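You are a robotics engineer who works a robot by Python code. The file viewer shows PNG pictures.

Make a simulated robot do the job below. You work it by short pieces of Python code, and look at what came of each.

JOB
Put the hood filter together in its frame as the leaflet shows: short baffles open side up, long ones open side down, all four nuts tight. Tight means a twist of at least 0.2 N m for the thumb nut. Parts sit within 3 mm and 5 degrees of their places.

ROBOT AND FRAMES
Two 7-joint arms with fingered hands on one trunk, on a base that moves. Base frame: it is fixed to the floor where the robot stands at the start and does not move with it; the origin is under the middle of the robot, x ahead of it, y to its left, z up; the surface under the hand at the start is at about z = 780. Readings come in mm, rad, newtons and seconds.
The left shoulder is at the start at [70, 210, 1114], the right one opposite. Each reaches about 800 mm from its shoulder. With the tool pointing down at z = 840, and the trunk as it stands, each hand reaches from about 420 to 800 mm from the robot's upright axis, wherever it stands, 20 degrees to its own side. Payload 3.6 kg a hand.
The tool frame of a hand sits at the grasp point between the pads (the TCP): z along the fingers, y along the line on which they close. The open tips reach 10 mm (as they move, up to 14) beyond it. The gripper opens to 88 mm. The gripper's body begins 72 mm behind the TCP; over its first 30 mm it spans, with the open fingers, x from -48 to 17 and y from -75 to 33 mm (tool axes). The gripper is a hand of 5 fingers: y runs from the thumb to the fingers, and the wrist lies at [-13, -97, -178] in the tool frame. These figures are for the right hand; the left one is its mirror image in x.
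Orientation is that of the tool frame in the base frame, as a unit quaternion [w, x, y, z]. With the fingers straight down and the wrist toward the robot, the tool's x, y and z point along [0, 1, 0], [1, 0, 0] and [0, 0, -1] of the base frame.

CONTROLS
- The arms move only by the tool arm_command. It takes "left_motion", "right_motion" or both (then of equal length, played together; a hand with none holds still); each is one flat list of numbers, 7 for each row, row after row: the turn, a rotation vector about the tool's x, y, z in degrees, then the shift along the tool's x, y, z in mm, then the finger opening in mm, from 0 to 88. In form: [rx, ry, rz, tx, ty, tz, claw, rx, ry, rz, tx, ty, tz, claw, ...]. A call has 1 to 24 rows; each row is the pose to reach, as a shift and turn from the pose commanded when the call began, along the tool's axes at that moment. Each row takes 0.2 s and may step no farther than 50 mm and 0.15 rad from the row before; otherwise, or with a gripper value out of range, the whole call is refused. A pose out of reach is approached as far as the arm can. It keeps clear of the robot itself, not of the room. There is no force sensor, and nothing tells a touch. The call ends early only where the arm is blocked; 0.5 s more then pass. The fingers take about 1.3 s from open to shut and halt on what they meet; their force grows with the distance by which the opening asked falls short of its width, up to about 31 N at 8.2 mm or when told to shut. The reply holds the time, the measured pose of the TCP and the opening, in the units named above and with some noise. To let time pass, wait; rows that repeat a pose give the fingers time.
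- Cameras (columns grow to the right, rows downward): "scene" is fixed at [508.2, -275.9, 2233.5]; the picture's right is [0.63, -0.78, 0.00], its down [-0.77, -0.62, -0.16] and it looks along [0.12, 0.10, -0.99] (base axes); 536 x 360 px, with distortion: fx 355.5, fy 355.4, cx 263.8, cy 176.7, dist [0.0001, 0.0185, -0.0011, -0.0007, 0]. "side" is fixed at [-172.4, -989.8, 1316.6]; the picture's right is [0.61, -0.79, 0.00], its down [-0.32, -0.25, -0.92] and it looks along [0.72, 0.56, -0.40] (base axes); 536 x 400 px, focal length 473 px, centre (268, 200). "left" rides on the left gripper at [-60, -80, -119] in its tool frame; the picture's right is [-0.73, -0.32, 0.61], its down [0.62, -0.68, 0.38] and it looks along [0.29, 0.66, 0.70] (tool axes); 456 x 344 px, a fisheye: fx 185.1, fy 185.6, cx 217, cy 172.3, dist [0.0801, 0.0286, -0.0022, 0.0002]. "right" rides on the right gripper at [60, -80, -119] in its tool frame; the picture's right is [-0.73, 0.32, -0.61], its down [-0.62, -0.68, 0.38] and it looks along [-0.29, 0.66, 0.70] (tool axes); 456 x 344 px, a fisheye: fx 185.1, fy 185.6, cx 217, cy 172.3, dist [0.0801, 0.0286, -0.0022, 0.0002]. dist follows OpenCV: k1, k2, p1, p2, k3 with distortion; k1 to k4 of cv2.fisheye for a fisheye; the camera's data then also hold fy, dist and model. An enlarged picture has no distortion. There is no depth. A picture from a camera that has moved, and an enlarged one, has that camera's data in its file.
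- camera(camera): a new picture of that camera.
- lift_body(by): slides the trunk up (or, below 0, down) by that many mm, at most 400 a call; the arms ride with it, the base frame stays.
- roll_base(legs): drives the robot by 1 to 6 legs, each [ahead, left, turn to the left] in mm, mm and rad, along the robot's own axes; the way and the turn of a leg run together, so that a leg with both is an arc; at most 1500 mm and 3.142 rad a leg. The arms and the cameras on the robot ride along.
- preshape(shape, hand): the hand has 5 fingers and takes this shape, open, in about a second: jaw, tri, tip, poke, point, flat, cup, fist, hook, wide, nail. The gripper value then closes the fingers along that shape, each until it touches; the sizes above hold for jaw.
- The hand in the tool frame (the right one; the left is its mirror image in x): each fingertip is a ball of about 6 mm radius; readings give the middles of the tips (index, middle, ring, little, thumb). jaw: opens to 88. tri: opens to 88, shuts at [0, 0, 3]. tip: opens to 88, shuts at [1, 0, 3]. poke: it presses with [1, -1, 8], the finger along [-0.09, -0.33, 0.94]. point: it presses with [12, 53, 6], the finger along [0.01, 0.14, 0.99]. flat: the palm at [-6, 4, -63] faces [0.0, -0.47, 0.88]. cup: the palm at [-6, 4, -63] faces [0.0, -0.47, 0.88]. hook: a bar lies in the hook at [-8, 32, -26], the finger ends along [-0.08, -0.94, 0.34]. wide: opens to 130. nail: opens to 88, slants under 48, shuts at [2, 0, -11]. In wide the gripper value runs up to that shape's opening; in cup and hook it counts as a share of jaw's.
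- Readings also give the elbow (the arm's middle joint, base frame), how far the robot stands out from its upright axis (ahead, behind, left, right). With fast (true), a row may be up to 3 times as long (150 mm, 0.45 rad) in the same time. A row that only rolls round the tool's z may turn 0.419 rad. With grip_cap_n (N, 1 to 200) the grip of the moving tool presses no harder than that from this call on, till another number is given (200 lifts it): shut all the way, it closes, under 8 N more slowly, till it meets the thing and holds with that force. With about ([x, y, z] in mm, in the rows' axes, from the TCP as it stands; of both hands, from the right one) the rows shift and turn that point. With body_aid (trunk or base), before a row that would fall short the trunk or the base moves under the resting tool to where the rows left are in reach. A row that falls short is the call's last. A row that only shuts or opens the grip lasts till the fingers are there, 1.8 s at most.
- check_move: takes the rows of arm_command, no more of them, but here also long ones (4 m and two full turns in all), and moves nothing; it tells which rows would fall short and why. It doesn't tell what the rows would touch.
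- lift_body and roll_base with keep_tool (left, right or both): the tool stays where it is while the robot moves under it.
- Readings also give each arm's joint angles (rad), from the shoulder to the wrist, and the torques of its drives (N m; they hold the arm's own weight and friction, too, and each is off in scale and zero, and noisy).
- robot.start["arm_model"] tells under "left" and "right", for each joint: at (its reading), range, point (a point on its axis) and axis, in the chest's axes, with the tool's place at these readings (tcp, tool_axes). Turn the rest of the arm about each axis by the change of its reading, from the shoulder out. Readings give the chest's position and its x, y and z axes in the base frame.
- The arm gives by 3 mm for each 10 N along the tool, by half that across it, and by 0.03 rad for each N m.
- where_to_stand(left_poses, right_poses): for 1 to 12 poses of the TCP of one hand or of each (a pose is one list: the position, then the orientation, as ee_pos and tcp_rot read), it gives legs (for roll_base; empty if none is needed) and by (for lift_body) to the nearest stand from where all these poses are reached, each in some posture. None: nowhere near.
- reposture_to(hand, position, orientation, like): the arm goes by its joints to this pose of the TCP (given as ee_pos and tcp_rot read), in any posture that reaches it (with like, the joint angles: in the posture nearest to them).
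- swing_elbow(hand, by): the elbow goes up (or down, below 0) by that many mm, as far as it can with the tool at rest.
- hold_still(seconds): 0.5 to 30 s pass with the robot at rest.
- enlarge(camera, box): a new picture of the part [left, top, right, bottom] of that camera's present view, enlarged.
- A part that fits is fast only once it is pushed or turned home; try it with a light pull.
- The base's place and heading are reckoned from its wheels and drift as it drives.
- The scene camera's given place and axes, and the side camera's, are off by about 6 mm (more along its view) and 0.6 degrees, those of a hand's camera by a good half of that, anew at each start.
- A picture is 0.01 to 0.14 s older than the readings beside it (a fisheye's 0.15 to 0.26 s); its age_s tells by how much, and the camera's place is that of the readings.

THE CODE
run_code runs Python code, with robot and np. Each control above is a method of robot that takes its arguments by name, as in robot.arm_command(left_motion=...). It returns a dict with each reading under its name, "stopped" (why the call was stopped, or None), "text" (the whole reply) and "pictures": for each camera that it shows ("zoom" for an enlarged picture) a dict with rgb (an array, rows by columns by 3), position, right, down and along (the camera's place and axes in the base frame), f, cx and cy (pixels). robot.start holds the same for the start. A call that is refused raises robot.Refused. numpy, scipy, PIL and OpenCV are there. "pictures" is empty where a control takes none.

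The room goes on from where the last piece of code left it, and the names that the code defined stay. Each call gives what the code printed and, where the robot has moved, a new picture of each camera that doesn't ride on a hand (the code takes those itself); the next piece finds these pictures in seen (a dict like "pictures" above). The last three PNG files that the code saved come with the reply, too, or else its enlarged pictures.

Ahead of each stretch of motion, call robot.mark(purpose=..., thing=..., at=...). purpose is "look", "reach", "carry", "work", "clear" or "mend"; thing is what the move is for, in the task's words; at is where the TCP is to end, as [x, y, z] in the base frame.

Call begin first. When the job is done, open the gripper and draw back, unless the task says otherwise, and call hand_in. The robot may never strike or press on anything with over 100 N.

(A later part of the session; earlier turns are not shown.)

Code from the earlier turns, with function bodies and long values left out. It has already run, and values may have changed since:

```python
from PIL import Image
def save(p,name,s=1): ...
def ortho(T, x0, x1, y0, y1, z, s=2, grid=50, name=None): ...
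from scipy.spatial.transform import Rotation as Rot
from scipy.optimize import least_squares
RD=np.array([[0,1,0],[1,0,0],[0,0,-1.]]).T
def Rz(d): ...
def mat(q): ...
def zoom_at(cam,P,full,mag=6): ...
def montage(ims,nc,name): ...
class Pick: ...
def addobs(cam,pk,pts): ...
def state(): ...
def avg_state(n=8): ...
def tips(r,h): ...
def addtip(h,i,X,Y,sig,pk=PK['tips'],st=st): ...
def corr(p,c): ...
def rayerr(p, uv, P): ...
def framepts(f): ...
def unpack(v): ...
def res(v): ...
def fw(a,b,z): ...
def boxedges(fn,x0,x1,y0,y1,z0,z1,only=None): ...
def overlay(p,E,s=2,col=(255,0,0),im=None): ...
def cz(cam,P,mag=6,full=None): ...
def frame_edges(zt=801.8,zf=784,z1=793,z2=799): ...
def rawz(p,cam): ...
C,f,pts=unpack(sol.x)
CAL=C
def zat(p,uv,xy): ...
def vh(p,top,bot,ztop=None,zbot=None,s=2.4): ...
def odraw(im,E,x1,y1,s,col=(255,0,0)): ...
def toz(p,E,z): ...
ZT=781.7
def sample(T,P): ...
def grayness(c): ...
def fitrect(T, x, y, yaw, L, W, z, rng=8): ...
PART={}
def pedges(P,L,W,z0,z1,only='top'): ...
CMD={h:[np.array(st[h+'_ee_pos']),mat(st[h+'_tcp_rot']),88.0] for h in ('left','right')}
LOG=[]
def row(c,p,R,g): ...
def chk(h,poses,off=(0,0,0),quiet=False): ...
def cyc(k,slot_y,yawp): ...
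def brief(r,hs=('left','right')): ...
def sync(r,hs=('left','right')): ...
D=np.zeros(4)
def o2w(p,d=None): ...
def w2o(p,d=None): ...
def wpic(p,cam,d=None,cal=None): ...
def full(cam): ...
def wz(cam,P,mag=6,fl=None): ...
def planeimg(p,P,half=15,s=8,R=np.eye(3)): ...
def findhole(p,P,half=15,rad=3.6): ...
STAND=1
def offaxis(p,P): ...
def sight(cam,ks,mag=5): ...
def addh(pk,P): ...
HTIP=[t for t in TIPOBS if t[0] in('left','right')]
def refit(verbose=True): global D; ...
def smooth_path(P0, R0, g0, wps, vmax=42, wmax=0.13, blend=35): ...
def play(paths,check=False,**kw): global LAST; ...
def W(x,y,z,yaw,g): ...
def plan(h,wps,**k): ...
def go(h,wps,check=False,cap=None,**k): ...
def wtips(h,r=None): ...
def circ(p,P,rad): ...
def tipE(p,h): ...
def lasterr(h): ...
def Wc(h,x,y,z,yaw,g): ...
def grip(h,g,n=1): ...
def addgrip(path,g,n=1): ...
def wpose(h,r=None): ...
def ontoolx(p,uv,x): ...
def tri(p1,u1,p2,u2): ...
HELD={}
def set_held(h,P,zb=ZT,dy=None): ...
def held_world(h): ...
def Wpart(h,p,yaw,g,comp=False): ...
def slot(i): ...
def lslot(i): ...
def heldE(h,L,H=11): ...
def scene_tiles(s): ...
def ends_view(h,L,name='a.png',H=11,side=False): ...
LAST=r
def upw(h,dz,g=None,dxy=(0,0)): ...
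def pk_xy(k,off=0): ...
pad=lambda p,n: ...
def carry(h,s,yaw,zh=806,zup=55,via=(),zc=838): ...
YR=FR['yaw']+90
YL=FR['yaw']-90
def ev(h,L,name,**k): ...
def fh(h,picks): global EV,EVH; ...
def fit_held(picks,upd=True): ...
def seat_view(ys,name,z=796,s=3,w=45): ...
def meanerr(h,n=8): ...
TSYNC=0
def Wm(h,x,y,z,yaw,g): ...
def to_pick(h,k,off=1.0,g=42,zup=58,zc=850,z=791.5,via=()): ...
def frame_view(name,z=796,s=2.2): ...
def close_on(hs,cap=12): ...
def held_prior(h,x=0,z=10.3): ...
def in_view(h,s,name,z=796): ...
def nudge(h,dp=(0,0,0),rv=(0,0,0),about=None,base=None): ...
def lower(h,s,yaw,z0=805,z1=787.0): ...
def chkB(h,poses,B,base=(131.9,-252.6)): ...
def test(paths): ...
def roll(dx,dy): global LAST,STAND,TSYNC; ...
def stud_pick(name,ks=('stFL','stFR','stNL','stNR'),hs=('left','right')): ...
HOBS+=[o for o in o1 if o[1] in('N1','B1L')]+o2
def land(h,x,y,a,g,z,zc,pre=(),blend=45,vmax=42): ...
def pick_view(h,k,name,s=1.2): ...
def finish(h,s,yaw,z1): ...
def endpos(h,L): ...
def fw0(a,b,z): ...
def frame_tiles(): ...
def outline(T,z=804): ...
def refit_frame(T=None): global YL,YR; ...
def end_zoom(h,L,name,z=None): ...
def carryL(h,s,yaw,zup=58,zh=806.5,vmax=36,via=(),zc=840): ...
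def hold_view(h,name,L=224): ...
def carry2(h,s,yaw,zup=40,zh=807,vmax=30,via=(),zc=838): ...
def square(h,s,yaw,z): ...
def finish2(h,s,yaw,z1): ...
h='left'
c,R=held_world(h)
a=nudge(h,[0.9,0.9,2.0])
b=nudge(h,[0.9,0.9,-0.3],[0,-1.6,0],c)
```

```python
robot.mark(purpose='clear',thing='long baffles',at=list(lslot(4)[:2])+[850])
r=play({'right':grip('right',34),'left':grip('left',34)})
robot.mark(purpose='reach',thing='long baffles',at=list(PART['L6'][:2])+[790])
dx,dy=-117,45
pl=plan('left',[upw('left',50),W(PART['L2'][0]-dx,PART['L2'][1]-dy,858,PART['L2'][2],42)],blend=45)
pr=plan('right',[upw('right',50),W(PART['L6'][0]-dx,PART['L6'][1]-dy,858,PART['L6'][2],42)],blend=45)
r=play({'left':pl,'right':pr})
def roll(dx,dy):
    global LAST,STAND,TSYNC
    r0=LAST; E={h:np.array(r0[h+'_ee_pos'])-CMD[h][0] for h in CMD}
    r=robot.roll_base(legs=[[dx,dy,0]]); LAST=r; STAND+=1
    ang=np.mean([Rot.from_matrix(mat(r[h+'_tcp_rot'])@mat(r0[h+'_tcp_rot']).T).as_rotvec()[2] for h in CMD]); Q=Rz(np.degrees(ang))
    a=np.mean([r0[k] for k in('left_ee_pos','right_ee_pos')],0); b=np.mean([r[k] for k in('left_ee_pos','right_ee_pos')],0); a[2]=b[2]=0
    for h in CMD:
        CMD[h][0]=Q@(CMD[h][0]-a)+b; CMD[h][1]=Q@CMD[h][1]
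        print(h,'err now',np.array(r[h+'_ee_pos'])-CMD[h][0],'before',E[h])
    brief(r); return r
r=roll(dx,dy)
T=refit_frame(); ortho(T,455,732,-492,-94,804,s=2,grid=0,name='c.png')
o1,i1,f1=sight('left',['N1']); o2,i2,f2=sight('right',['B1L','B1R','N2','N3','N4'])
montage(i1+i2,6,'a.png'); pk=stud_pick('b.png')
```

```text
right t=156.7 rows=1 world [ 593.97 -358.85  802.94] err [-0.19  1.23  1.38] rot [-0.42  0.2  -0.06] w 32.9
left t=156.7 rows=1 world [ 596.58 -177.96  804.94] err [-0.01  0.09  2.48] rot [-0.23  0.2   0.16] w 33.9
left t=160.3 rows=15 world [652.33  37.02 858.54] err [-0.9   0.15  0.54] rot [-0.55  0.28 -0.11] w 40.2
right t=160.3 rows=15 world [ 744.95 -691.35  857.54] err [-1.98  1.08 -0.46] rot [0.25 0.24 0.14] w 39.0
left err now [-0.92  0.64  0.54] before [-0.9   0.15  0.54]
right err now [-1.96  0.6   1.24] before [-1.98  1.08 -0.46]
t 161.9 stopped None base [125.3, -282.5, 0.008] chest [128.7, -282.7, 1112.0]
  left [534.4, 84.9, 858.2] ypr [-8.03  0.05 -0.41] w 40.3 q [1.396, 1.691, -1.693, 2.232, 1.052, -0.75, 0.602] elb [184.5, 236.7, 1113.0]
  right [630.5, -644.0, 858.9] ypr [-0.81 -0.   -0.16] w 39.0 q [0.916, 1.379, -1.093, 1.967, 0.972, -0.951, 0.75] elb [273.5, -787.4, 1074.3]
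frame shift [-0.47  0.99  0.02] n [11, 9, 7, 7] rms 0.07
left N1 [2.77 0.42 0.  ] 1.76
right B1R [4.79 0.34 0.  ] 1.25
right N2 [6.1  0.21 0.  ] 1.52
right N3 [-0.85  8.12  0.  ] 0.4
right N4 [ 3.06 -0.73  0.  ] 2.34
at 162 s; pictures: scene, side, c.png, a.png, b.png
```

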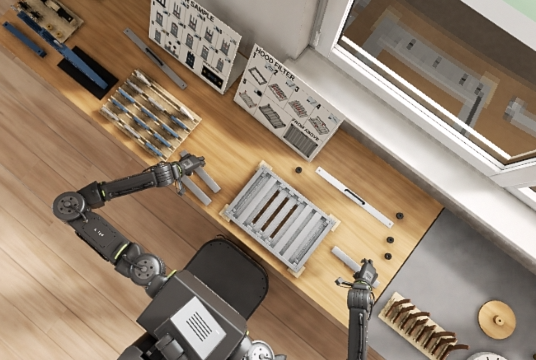

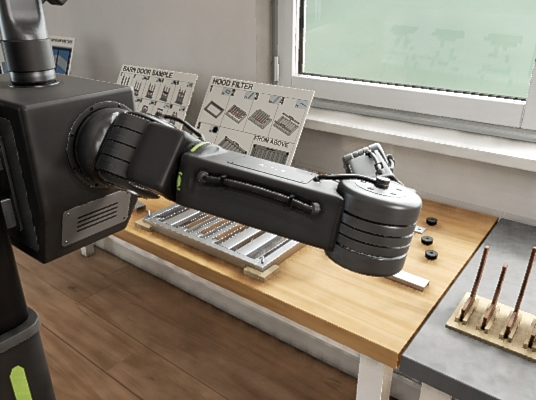

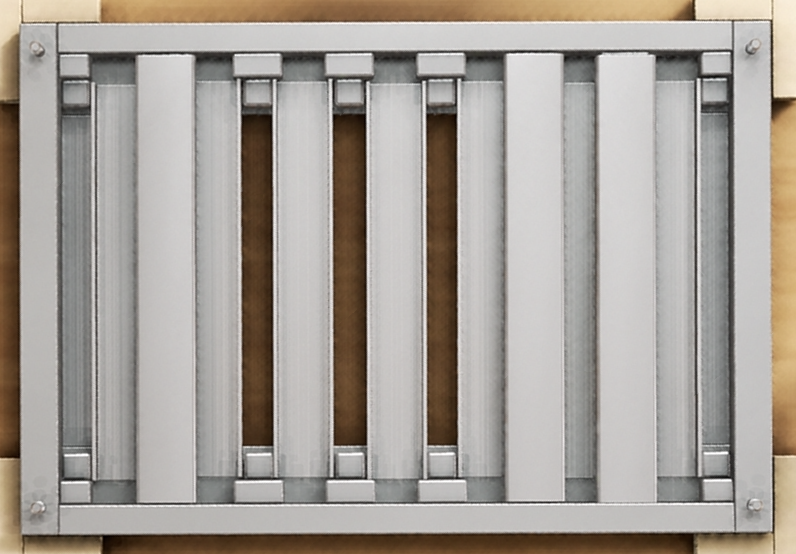

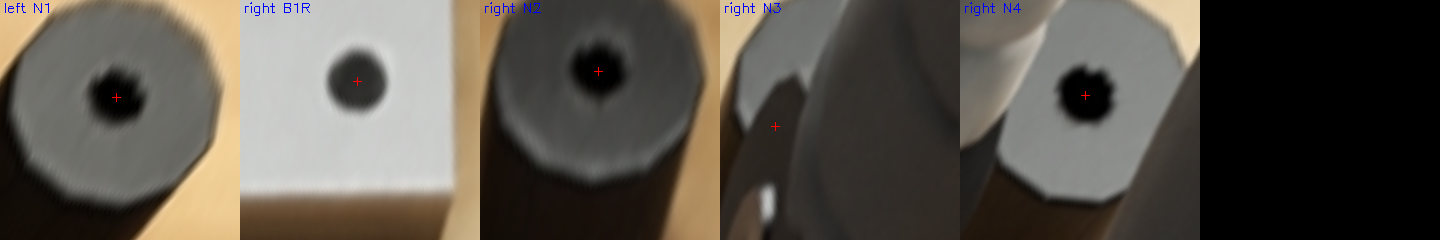

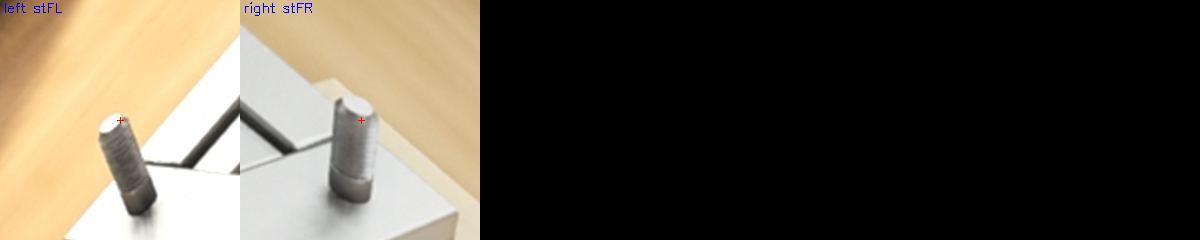

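```python
ST0={'st'+n:fw0(a*114,b*178,821) for n,(a,b) in dict(FL=(1,1),FR=(1,-1),NL=(-1,1),NR=(-1,-1)).items()}
HOBS[:]=[(c,(ST0[k] if k in ST0 else pts[k].copy()) if isinstance(k,str) else k,p,uv,s_) for c,k,p,uv,s_ in HOBS]
def addh(pk,P):
    for X,Y in P:
        lab,p,uv=pk.get(X,Y); c,k=lab.split(); HOBS.append((c,pts[k].copy(),p['raw'],uv,STAND))
def addo(O): HOBS.extend([(c,pts[k].copy(),p,uv,s_) for c,k,p,uv,s_ in O])
def refit(verbose=True):
    global D
    snaps=sorted({(c,tuple(p['position'])) for c,k,p,uv,s in HOBS}); ns=STAND+1
    def un(v): return {'left':v[:6],'right':v[6:12]},[np.r_[v[13+3*s:15+3*s],v[12],v[15+3*s]] for s in range(ns)],v[13+3*ns:].reshape(-1,6)
    def rs(v):
        cal,ds,nz=un(v); R=[]
        for c,k,p,uv,s in HOBS:
            q=wpic(p,c,ds[s],{c:cal[c]+nz[snaps.index((c,tuple(p['position'])))]}); R.append(rayerr(q,uv,k)/0.3)
        for c,P,p,uv,sig in HTIP: R.append(rayerr(corr(p,cal[c]),uv,P)/sig)
        for c in cal: R.append(cal[c]/np.array([.005]*3+[2,2,3]))
        R.append((nz/np.array([.002]*3+[.8]*3)).ravel()); R.append(ds[0]/np.array([1,1,1,.1]))
        for s in range(1,ns): R.append((ds[s]-ds[s-1])[[0,1,3]]/np.array([5,5,.25]))
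        return np.concatenate(R)
    s=least_squares(rs,np.zeros(13+3*ns+6*len(snaps)),x_scale='jac',loss='soft_l1'); cal,ds,nz=un(s.x)
    CAL.update(cal); D=ds[-1]
    if verbose:
        for c in cal: print(c,np.degrees(cal[c][:3]),cal[c][3:])
        print('D',ds,'cost',round(s.cost,1),len(s.fun))
addo(o1+[o for o in o2 if o[1]!='N3']); addh(pk,[(112,123),(357,105)]); refit()
LOG[:]=[l for l in LOG if l[2][2]<2.3]
def down(h,k,off=1,g=42,z=789.2):
    x,y=pk_xy(k,off); a=PART[k][2]
    return plan(h,[Wm(h,x,y,z+9,a,g)],vmax=25)+[Wm(h,x,y,z+3.5,a,g),Wm(h,x,y,z,a,g)]
r=play({'left':down('left','L2'),'right':down('right','L6')}); pick_view('left','L2','a.png',1); pick_view('right','L6','b.png',1)
```

```text
left [-0.25  0.21 -0.02] [-0.59 -0.2   5.1 ]
right [-0.14 -0.11 -0.21] [-0.16 -1.15  1.46]
D [array([-0.26,  0.38,  0.41, -0.03]), array([-0.99, -1.85,  0.41, -0.15]), array([ 1.03, -3.03,  0.41, -0.2 ]), array([ 0.74, -3.75,  0.41, -0.33])] cost 21.1 205
left t=163.9 rows=7 world [533.89  80.8  790.11] err [-2.9  -0.68  1.44] rot [-0.57 -0.32 -0.3 ] w 41.4
right t=163.9 rows=7 world [ 632.45 -647.67  789.61] err [0.26 0.53 1.63] rot [-0.07 -0.01  0.04] w 40.0
at 164 s; pictures: scene, side, a.png, b.png
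```

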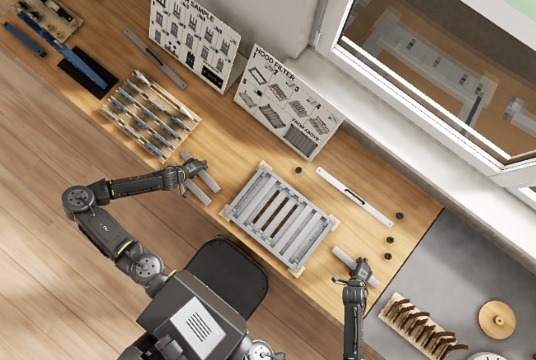

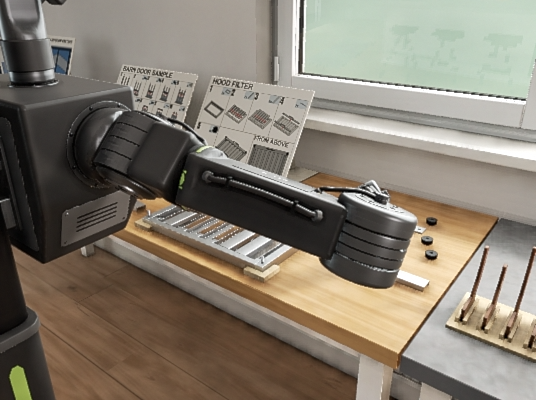

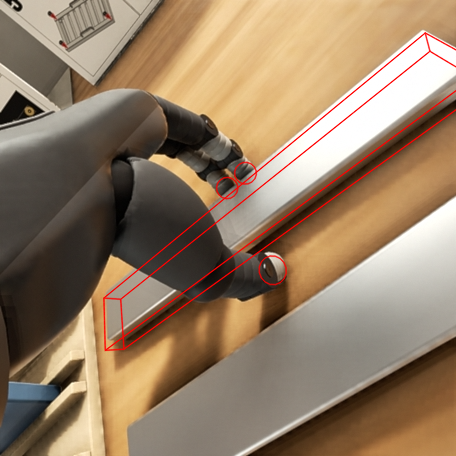

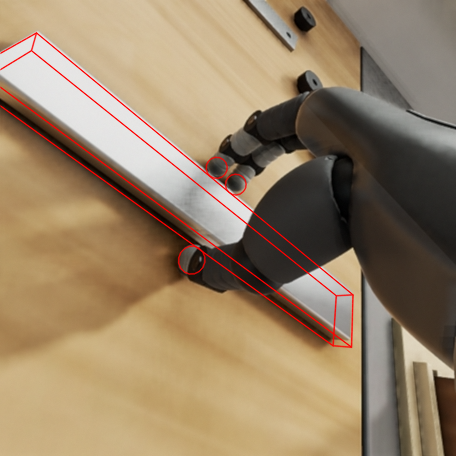

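```python
close_on(['left','right'],11); held_prior('left',-0.5,9.5); held_prior('right',-0.5,9.5)
robot.mark(purpose='carry',thing='long baffles',at=list(lslot(1)[:2])+[803])
r=play({h:[upw(h,3),upw(h,7),upw(h,12),upw(h,17)] for h in('left','right')}); print(r['left_fingertips'],r['right_fingertips'])
assert 20<r['left_gripper_width']<30 and 20<r['right_gripper_width']<30
pl=carry2('left',lslot(1),YL,zh=806.5); pr=plan('right',[upw('right',40,0),Wpart('right',[593,-420,840],YR,0)],blend=45,vmax=30,wmax=.115)
r=play({'right':pr,'left':pl}); brief(r); refit_frame(); ev('left',224,'b.png')
```

```text
left t=164.9 rows=1 world [534.29  81.   790.11] err [-2.5  -0.48  1.44] rot [-0.63  0.09 -0.22] w 26.9
right t=164.9 rows=1 world [ 632.26 -647.17  790.11] err [0.06 1.03 2.13] rot [0.01 0.07 0.13] w 24.4
[[-6.5, 17.1, 3.7], [7.2, 15.9, 3.5], [21.0, -6.5, -47.2], [31.0, -7.2, -52.6], [1.1, -24.3, 2.9]]
[[7.4, 17.9, 4.2], [-7.7, 17.2, 4.1], [-21.2, -5.9, -47.2], [-30.6, -6.6, -52.5], [-0.5, -24.5, 3.1]]
left t=166.3 rows=4 world [535.39  81.29 805.51] err [-1.4  -0.18 -0.16] rot [-0.63  0.09 -0.22] w 23.2
right t=166.3 rows=4 world [ 632.55 -647.87  805.01] err [0.36 0.33 0.03] rot [-0.07  0.31  0.04] w 21.2
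[[-6.9, 15.5, 2.8], [7.1, 15.9, 2.4], [21.2, -5.9, -53.4], [30.1, -6.7, -58.0], [0.1, -21.6, 3.4]] [[7.9, 14.9, 3.3], [-7.7, 14.9, 2.4], [-20.5, -5.2, -53.0], [-30.1, -7.0, -59.1], [-1.1, -21.7, 2.3]]
right t=170.3 rows=17 world [ 592.17 -415.74  849.91] err [-0.32  0.78  0.41] rot [-0.23  0.11  0.18] w 0.2
left t=170.3 rows=17 world [ 592.64 -226.44  818.51] err [-0.68  0.39  2.51] rot [-0.69  0.11 -0.16] w 23.2
t 170.3 stopped None base [125.2, -282.5, 0.008] chest [129.8, -284.2, 1111.8]
  left [591.5, -222.7, 818.1] ypr [-89.66  -0.69  -0.12] w 23.2 q [1.361, 0.721, -1.66, 1.766, 1.778, -0.827, -0.695] elb [437.1, 110.1, 1057.5]
  right [592.1, -412.0, 849.5] ypr [90.69  0.23  0.12] w 0.2 q [1.061, 0.887, -1.169, 1.826, 1.702, -1.162, -0.785] elb [393.7, -712.4, 1016.8]
frame shift [-0.49  1.05  0.01] n [11, 9, 3, 4] rms 0.07
at 178 s; pictures: scene, side, b.png
```

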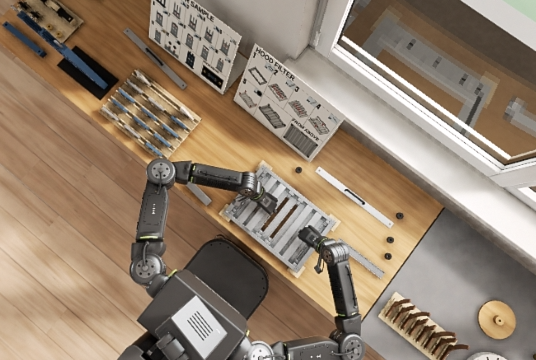

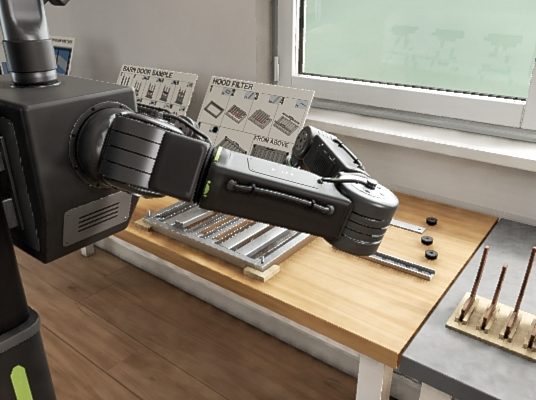

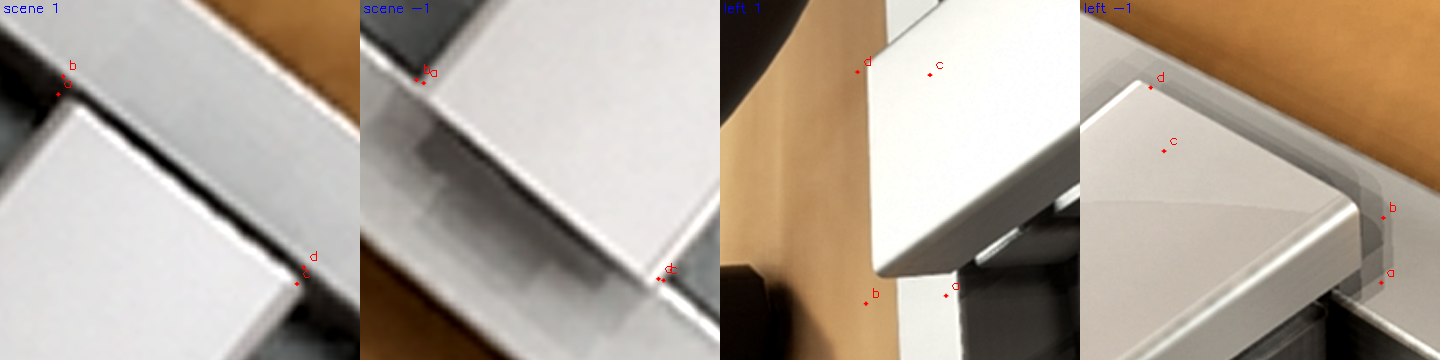

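```python
fs=full('scene'); T=[wz('scene',[620,y,790],5,fs) for y in(-720,-640,-560)]; TL6=T
ortho(T,540,720,-790,-490,794,s=3,grid=50,name='a.png')
ps=wz('side',[615,-690,790],5); save(ps,'c.png',1.5)
```

```text
at 182 s; pictures: a.png, c.png
```

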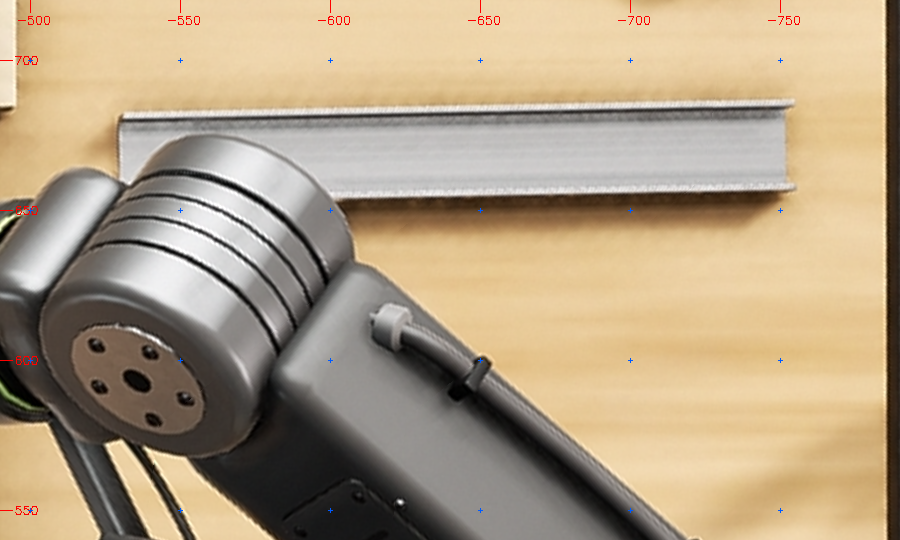

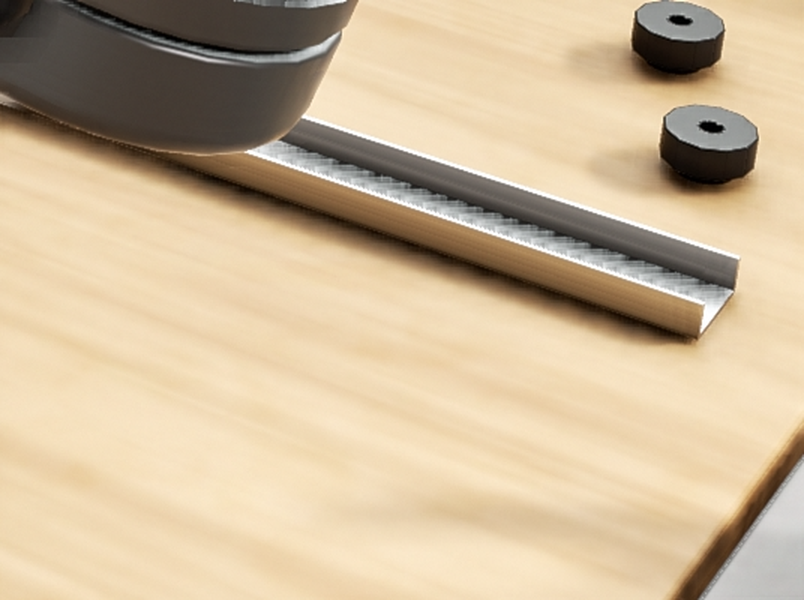

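```python
h='left'
fh('left',[(68,96,'b'),(302,286,'d'),(420,94,'b'),(654,288,'d'),(867,64,'d'),(875,277,'b'),(955,275,'a'),(1139,79,'d'),(1358,203,'b'),(1361,273,'a')]); endpos('left',224)
pl=square('left',lslot(1),YL,805)
r=play({'left':pl,'right':grip('right',42,len(pl))}); ev('left',224,'b.png')
```

```text
left shift [-1.1  -0.92 -0.67] p,r,y [-0.62  0.66 -0.12] res [0.2 0.4 0.4 0.5 1.1 0.6 0.1 0.4 0.4 0.3] cam [ 0.98  0.08 -1.18]
  now: centre [ 591.02 -223.57  808.29] yaw,roll,pitch [-90.11  -0.03  -0.74]
  end in frame axes [110.21  67.75 806.84]
  end in frame axes [-113.77   68.87  809.73]
left t=185.8 rows=3 world [ 592.84 -226.34  813.81] err [-2.14 -0.22  1.07] rot [-0.61  0.17 -0.33] w 21.7
right t=185.8 rows=3 world [ 592.27 -415.64  849.81] err [-0.22  0.88  0.31] rot [-0.23  0.11  0.18] w 41.3
at 186 s; pictures: scene, side, b.png
```

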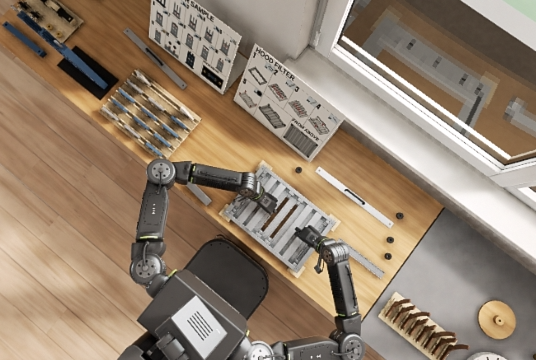

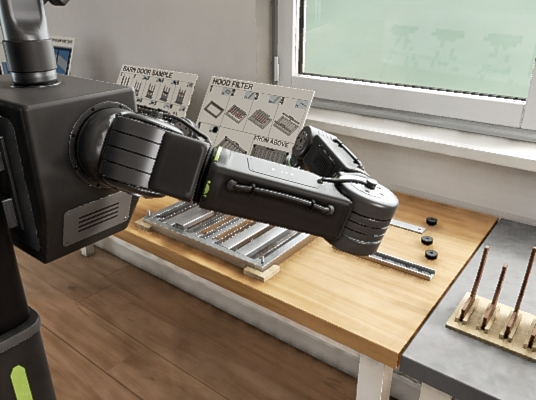

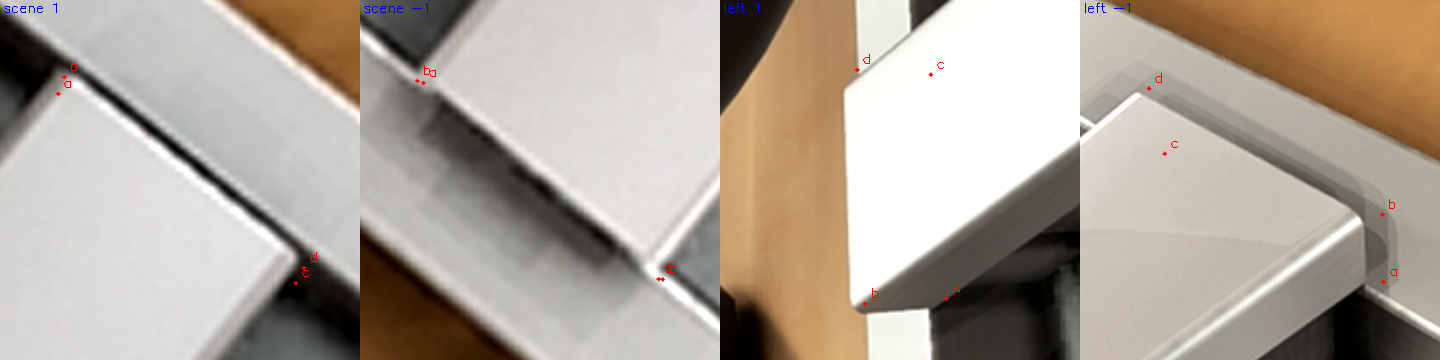

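```python
fh('left',[(64,66,'b'),(300,259,'d'),(421,80,'b'),(654,270,'d'),(843,91,'d'),(851,313,'b'),(935,309,'a'),(1136,92,'d'),(1363,217,'b'),(1365,286,'a')]); endpos('left',224)
r=play({'left':finish2('left',lslot(1),YL,793.5)}); ev('left',224,'b.png')
```

```text
left shift [0.45 0.39 0.46] p,r,y [ 0.03 -0.06  0.16] res [0.4 0.1 0.4 0.7 1.4 0.4 0.2 0.3 0.2 0.2] cam [ 0.8  -0.18 -0.16]
  now: centre [ 591.78 -223.07  804.03] yaw,roll,pitch [-89.83   0.02  -0.02]
  end in frame axes [110.98  68.8  803.99]
  end in frame axes [-113.02   68.82  804.07]
left t=187.6 rows=5 world [ 595.14 -226.45  804.91] err [-0.85 -0.52  2.7 ] rot [-0.59  0.19 -0.34] w 21.7
at 188 s; pictures: scene, side, b.png
```

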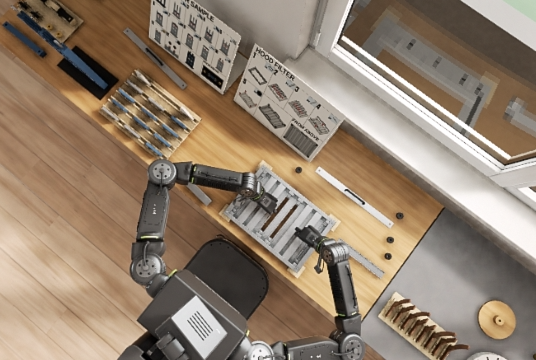

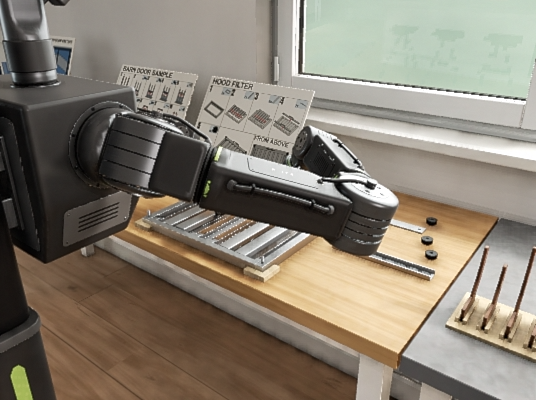

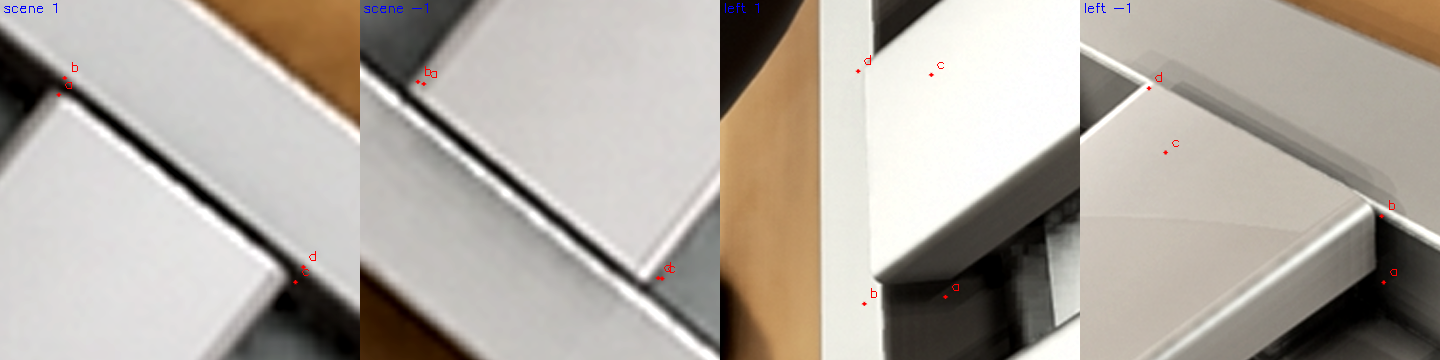

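```python
fs=full('scene'); T=[wz('scene',[470,y,790],5,fs) for y in(0,80,160)]
im=ortho(T,420,530,-60,210,ZT+11.5,s=4,grid=0); PART['L1'][:3]=[468.3,77.5,-5]
Image.fromarray(odraw(im,pedges(PART['L1'],224,30,ZT,ZT+11.5),530,210,4)).save('a.png')
PART['L6'][:3]=[669,-642.3,1.2]; im=ortho(TL6,630,710,-770,-510,ZT+12,s=4,grid=0)
Image.fromarray(odraw(im,pedges(PART['L6'],224,30,ZT,ZT+12),710,-510,4)).save('b.png')
```

```text
at 188 s; pictures: a.png, b.png
```

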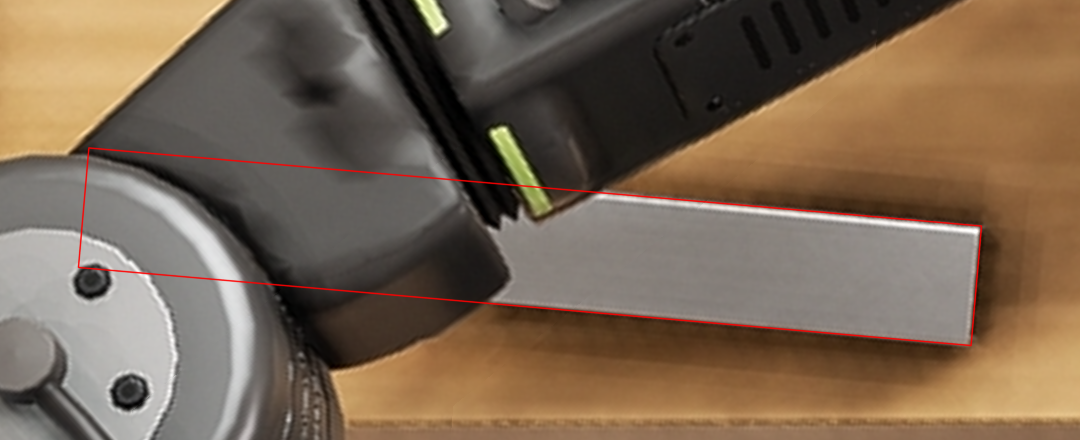

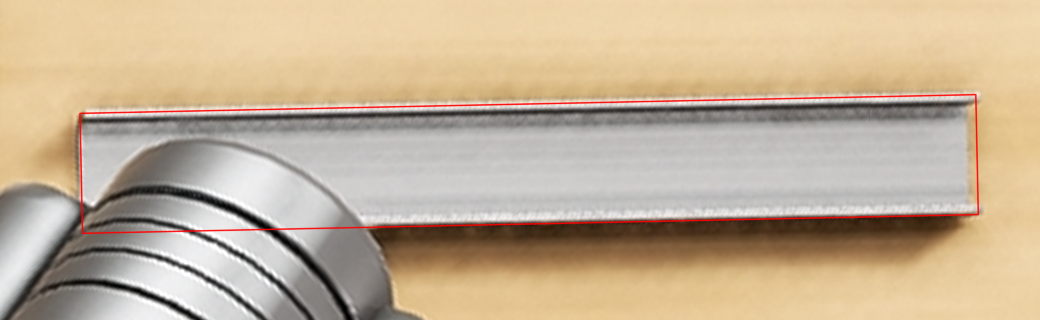

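```python
PART['L6'][:3]=[669.7,-643,1.2]
robot.mark(purpose='clear',thing='long baffle',at=list(lslot(1)[:2])+[850])
r=play({'left':grip('left',34)})
LOG[:]=[l for l in LOG if l[2][2]<2.0]
robot.mark(purpose='reach',thing='long baffle',at=list(PART['L1'][:2])+[790.5])
pl=to_pick('left','L1',off=1.5,g=42,z=790.3,zup=46,zc=830,via=[W(540,60,845,-20,42)]); print(test({'left':pl}))
r=play({'left':pl}); brief(r,['left']); print(r['left_fingertips']); pick_view('left','L1','a.png')
T=refit_frame(); ortho(T,455,732,-492,-94,804,s=2,grid=0,name='c.png');
```

```text
left t=189.3 rows=1 world [ 593.95 -225.65  804.41] err [-2.05  0.28  2.2 ] rot [-0.59  0.19 -0.34] w 31.2
['every row is in reach']
left t=193.1 rows=17 world [470.96  76.55 790.51] err [ 0.09 -0.85  0.76] rot [-0.85  0.05 -0.25] w 41.9
t 193.1 stopped None base [125.2, -282.5, 0.008] chest [129.1, -282.9, 1113.6]
  left [468.1, 79.6, 790.1] ypr [-4.78 -0.01 -0.32] w 41.9 q [1.356, 1.789, -1.988, 2.344, 0.552, -0.611, 0.96] elb [151.0, 234.7, 1110.2]
[[-8.6, 25.6, 3.0], [6.3, 27.7, 3.0], [20.2, -5.9, -46.7], [31.0, -7.6, -52.2], [0.4, -28.1, 2.5]]
frame shift [-0.47  0.98 -0.  ] n [11, 9, 7, 4] rms 0.07
at 193 s; pictures: scene, side, a.png, c.png
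```

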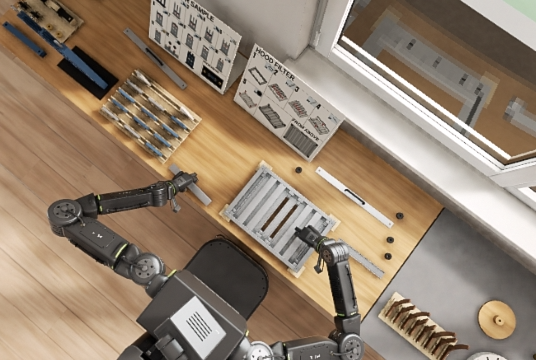

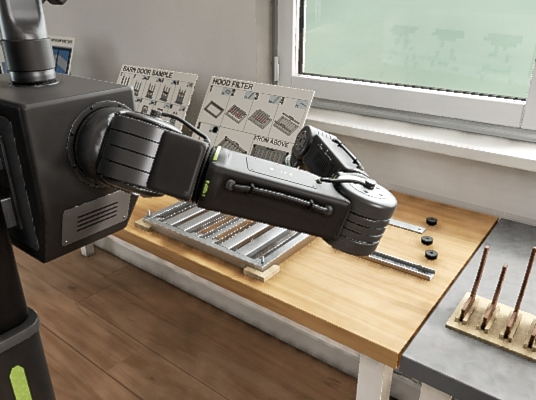

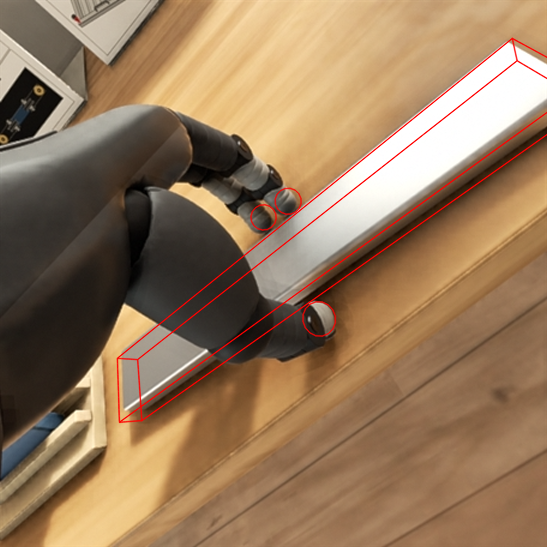

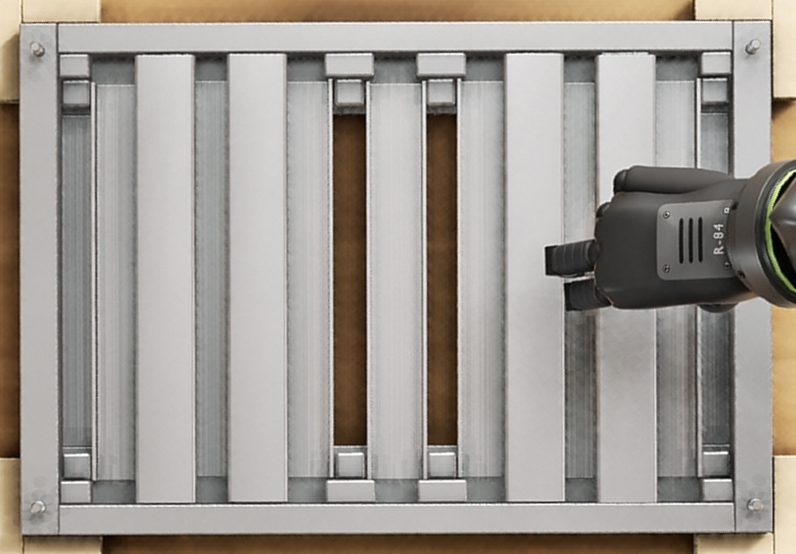

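```python
r=play({'left':grip('left',0)},grip_cap_n=6); print(r['left_fingertips']); held_prior('left',-0.5,9.3)
assert 20<r['left_gripper_width']<31
robot.mark(purpose='carry',thing='long baffle',at=list(lslot(2)[:2])+[803])
pl=[upw('left',2.5),upw('left',5,dxy=(4,0)),upw('left',7,dxy=(15,-2)),upw('left',9,dxy=(32,-5)),upw('left',12,dxy=(50,-8)),upw('left',16,dxy=(62,-10))]
r=play({'left':pl}); print(r['left_fingertips']); hold_view('left','a.png'); ev('left',224,'b.png')
```

```text
left t=194.5 rows=1 world [470.86  76.36 790.51] err [-0.01 -1.05  0.76] rot [-0.77  0.13 -0.25] w 27.7
[[-7.0, 18.0, 3.4], [7.3, 19.2, 3.0], [21.0, -5.6, -48.5], [30.6, -7.8, -53.8], [0.3, -20.1, 2.5]]
left t=196.5 rows=6 world [531.01  66.41 804.81] err [-1.81 -0.65 -0.94] rot [-0.45 -0.05 -0.25] w 9.9
[[-7.2, 9.3, 4.0], [8.3, 10.8, 3.1], [20.0, -5.9, -47.3], [29.8, -7.1, -51.8], [-0.5, -11.9, 3.1]]
at 197 s; pictures: scene, side, a.png, b.png
```

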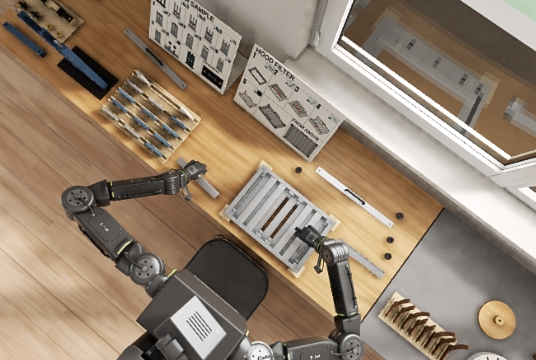

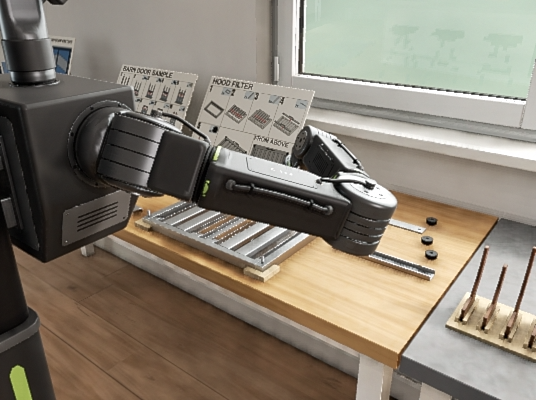

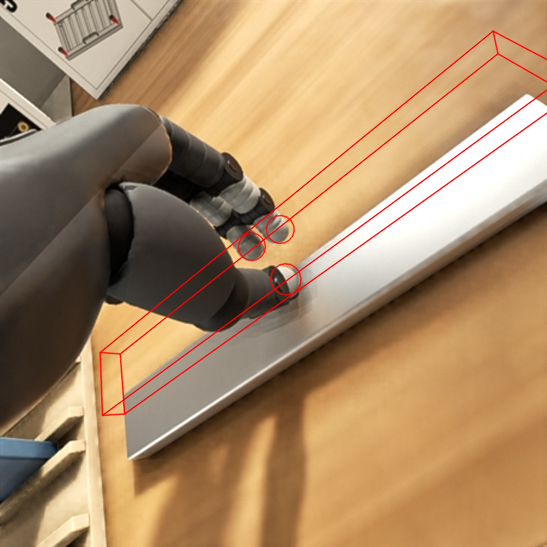

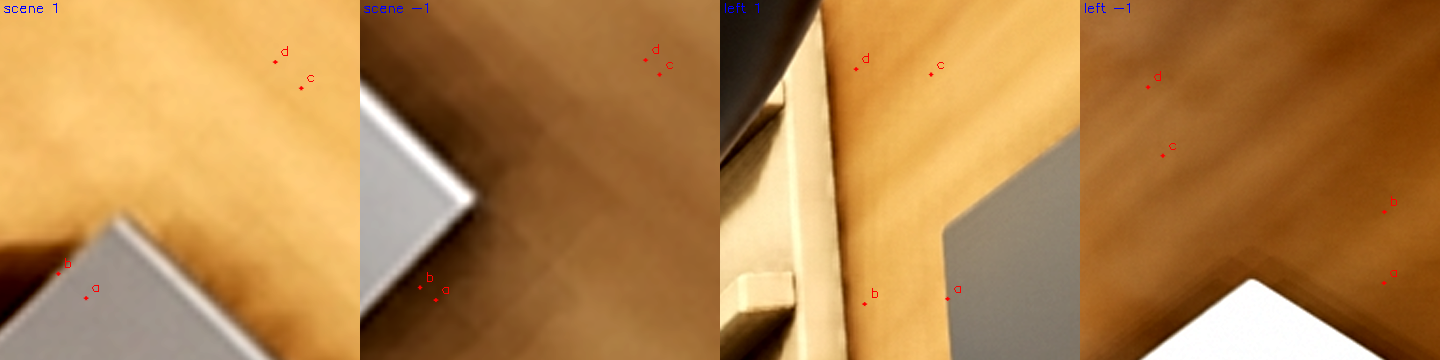

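```python
fs=full('scene'); T=[wz('scene',[510,y,790],5,fs) for y in(-10,70,150)]
im=ortho(T,450,570,-60,210,ZT+11.5,s=4,grid=0); PART['L1'][:3]=[510,70,-6]
Image.fromarray(odraw(im,pedges(PART['L1'],224,30,ZT,ZT+11.5),570,210,4)).save('a.png')
```

```text
at 197 s; pictures: a.png
```

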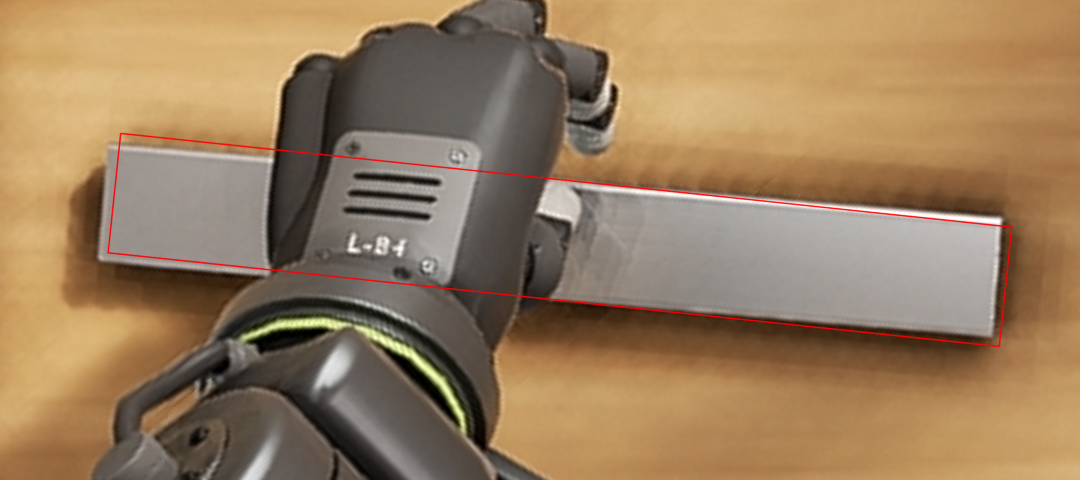

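```python
PART['L1'][:3]=[510,72.2,-4.7]; h='left'
robot.mark(purpose='mend',thing='long baffle',at=[510,72,790.5])
x,y=pk_xy('L1',1.8); a=PART['L1'][2]
pl=[upw(h,3,42,dxy=(-4,1)),upw(h,5,42,dxy=(-11,3)),Wm(h,x,y,808,a,42),Wm(h,x,y,806,a,42),Wm(h,x,y,801,a,42),Wm(h,x,y,794,a,42),Wm(h,x,y,790.2,a,42)]
r=play({h:pl}); print(r['left_fingertips']); assert r['left_gripper_width']>38
r=play({h:grip(h,0)},grip_cap_n=22); print(r['left_fingertips']); held_prior(h,-0.5,9.3)
def tip_zoom(h):
    ph=wz(h,wpose(h)[0]+[0,0,-4],5); return overlay(ph,tipE(ph,h),1.4)
i0=tip_zoom(h); tq0=r['left_joint torques']
r=play({h:[upw(h,2.5),upw(h,5),upw(h,7)]}); print(r['left_fingertips'],tq0,r['left_joint torques']); montage([i0,tip_zoom(h)],2,'a.png'); ev(h,224,'b.png')
```

```text
left t=198.8 rows=7 world [511.44  71.83 790.61] err [-1.8  -0.72  1.02] rot [-0.64 -0.11 -0.16] w 40.4
[[-7.2, 26.6, 3.5], [6.6, 27.0, 2.2], [20.0, -5.9, -47.3], [29.8, -7.1, -51.8], [0.7, -27.9, 3.0]]
left t=199.8 rows=1 world [511.24  71.73 791.11] err [-2.   -0.82  1.52] rot [-0.64 -0.11 -0.16] w 21.3
[[-8.2, 15.9, 4.1], [6.8, 16.1, 3.6], [20.0, -5.9, -47.3], [29.8, -7.1, -51.8], [0.4, -24.7, 3.7]]
left t=201.4 rows=3 world [512.35  73.52 795.61] err [-0.9   0.98 -0.98] rot [-0.64 -0.11 -0.16] w 19.1
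[[-8.2, 15.9, 4.1], [6.4, 16.3, 2.7], [20.9, -5.4, -54.0], [30.6, -6.3, -59.5], [0.4, -21.0, 2.1]] [1.95, 1.85, 2.72, 1.13, 0.1, -0.07, -0.07] [3.74, 2.34, 5.11, 2.14, -0.39, 0.26, 0.02]
at 201 s; pictures: scene, side, a.png, b.png
```

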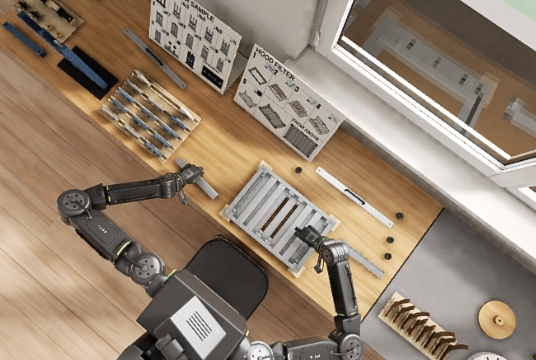

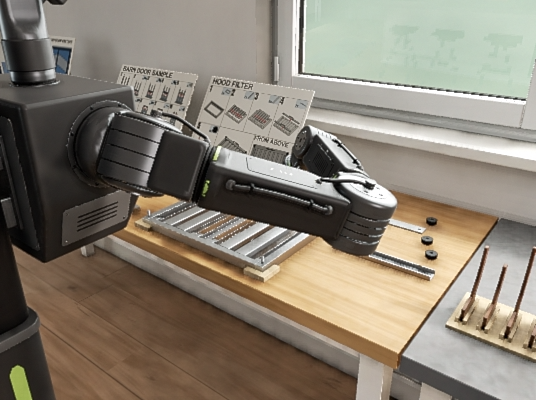

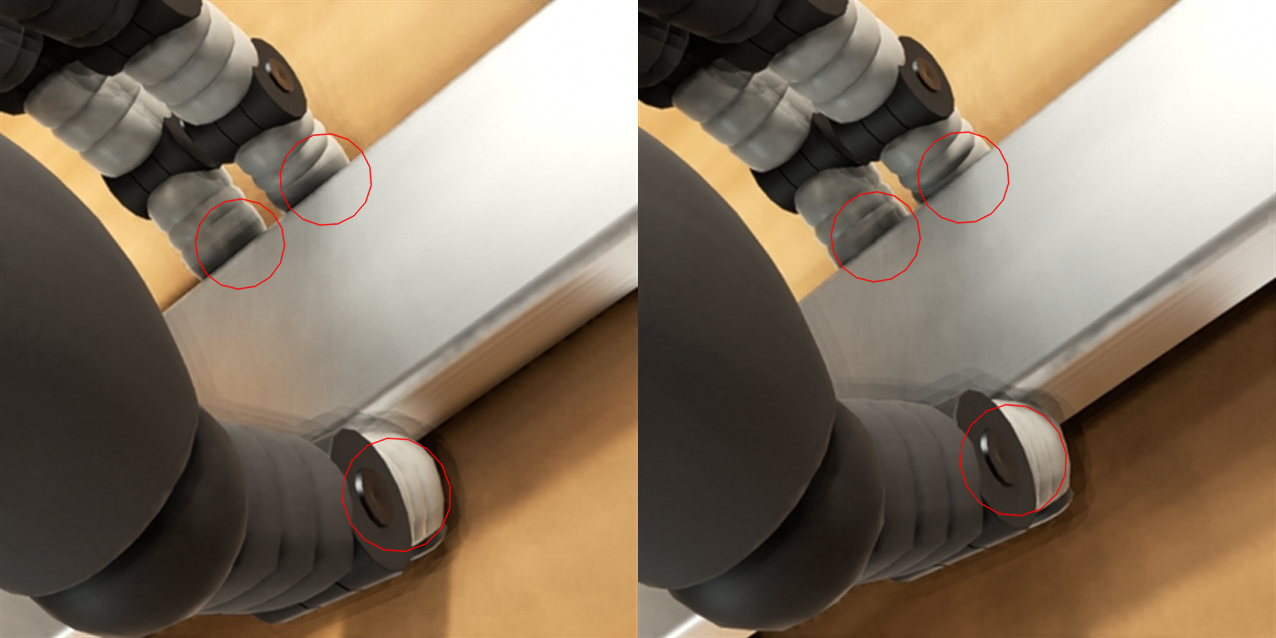

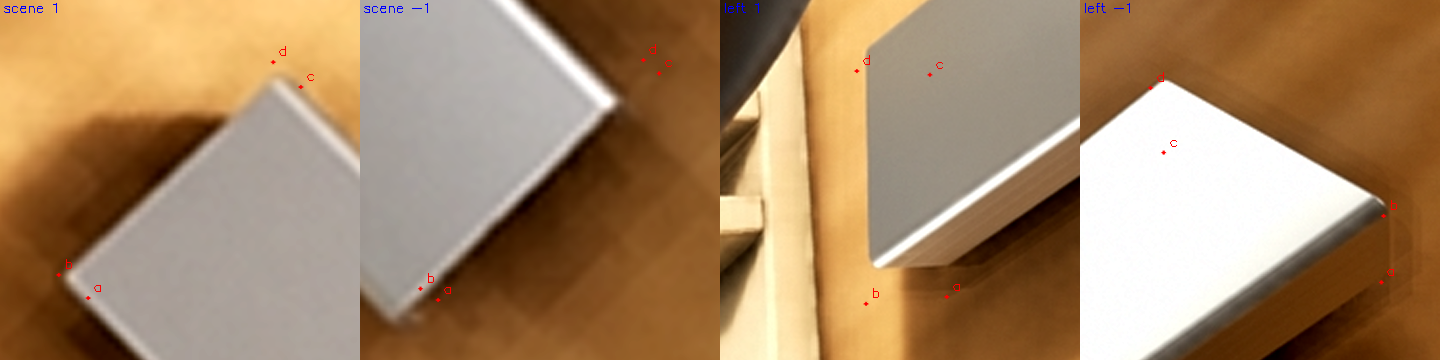

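```python
fh('left',[(62,276,'b'),(280,71,'d'),(394,321,'b'),(621,103,'d'),(866,50,'d'),(871,267,'b'),(950,266,'a'),(1165,79,'d'),(1388,205,'b'),(1388,278,'a')]); print(HELD['left'][0],np.degrees(Rot.from_matrix(RD@HELD['left'][1]).as_rotvec()))
```

```text
left shift [-2.34 -0.72  0.27] p,r,y [-0.12  1.28 -1.03] res [0.2 0.2 0.1 0.5 1.  0.4 0.1 0.4 0.4 0.3] cam [ 0.77  2.27 -2.7 ]
  now: centre [505.66  72.66 786.56] yaw,roll,pitch [-5.65  1.12 -0.12]
[-1.4  -6.62  9.02] [-0.12  1.28 -1.03]
at 201 s; pictures: none, as the robot has not moved
```

```python
HELD['left'][0][1]=-4.0
robot.mark(purpose='carry',thing='long baffle',at=list(lslot(2)[:2])+[803])
st_=[upw(h,4,dxy=(2,0)),upw(h,11,dxy=(6,0))]
pl=st_+smooth_path(*st_[-1],[upw(h,50,0,dxy=(35,-10)),Wpart(h,[lslot(2)[0],lslot(2)[1],838],YL,0),Wpart(h,[lslot(2)[0],lslot(2)[1],806.5],YL,0)],blend=45,vmax=30,wmax=.115)
r=play({h:pl}); print(r['left_fingertips']); refit_frame(); ev(h,224,'b.png')
```

```text
left t=206.0 rows=20 world [ 591.88 -272.84  818.21] err [-2.55 -0.14  2.59] rot [-0.32  0.   -0.37] w 19.2
[[-7.7, 14.9, 2.9], [7.5, 15.4, 3.5], [22.3, -4.3, -55.4], [31.3, -5.7, -58.7], [0.4, -20.6, 3.0]]
frame shift [-0.48  0.97  0.01] n [11, 9, 4, 4] rms 0.07
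at 206 s; pictures: scene, side, b.png
```

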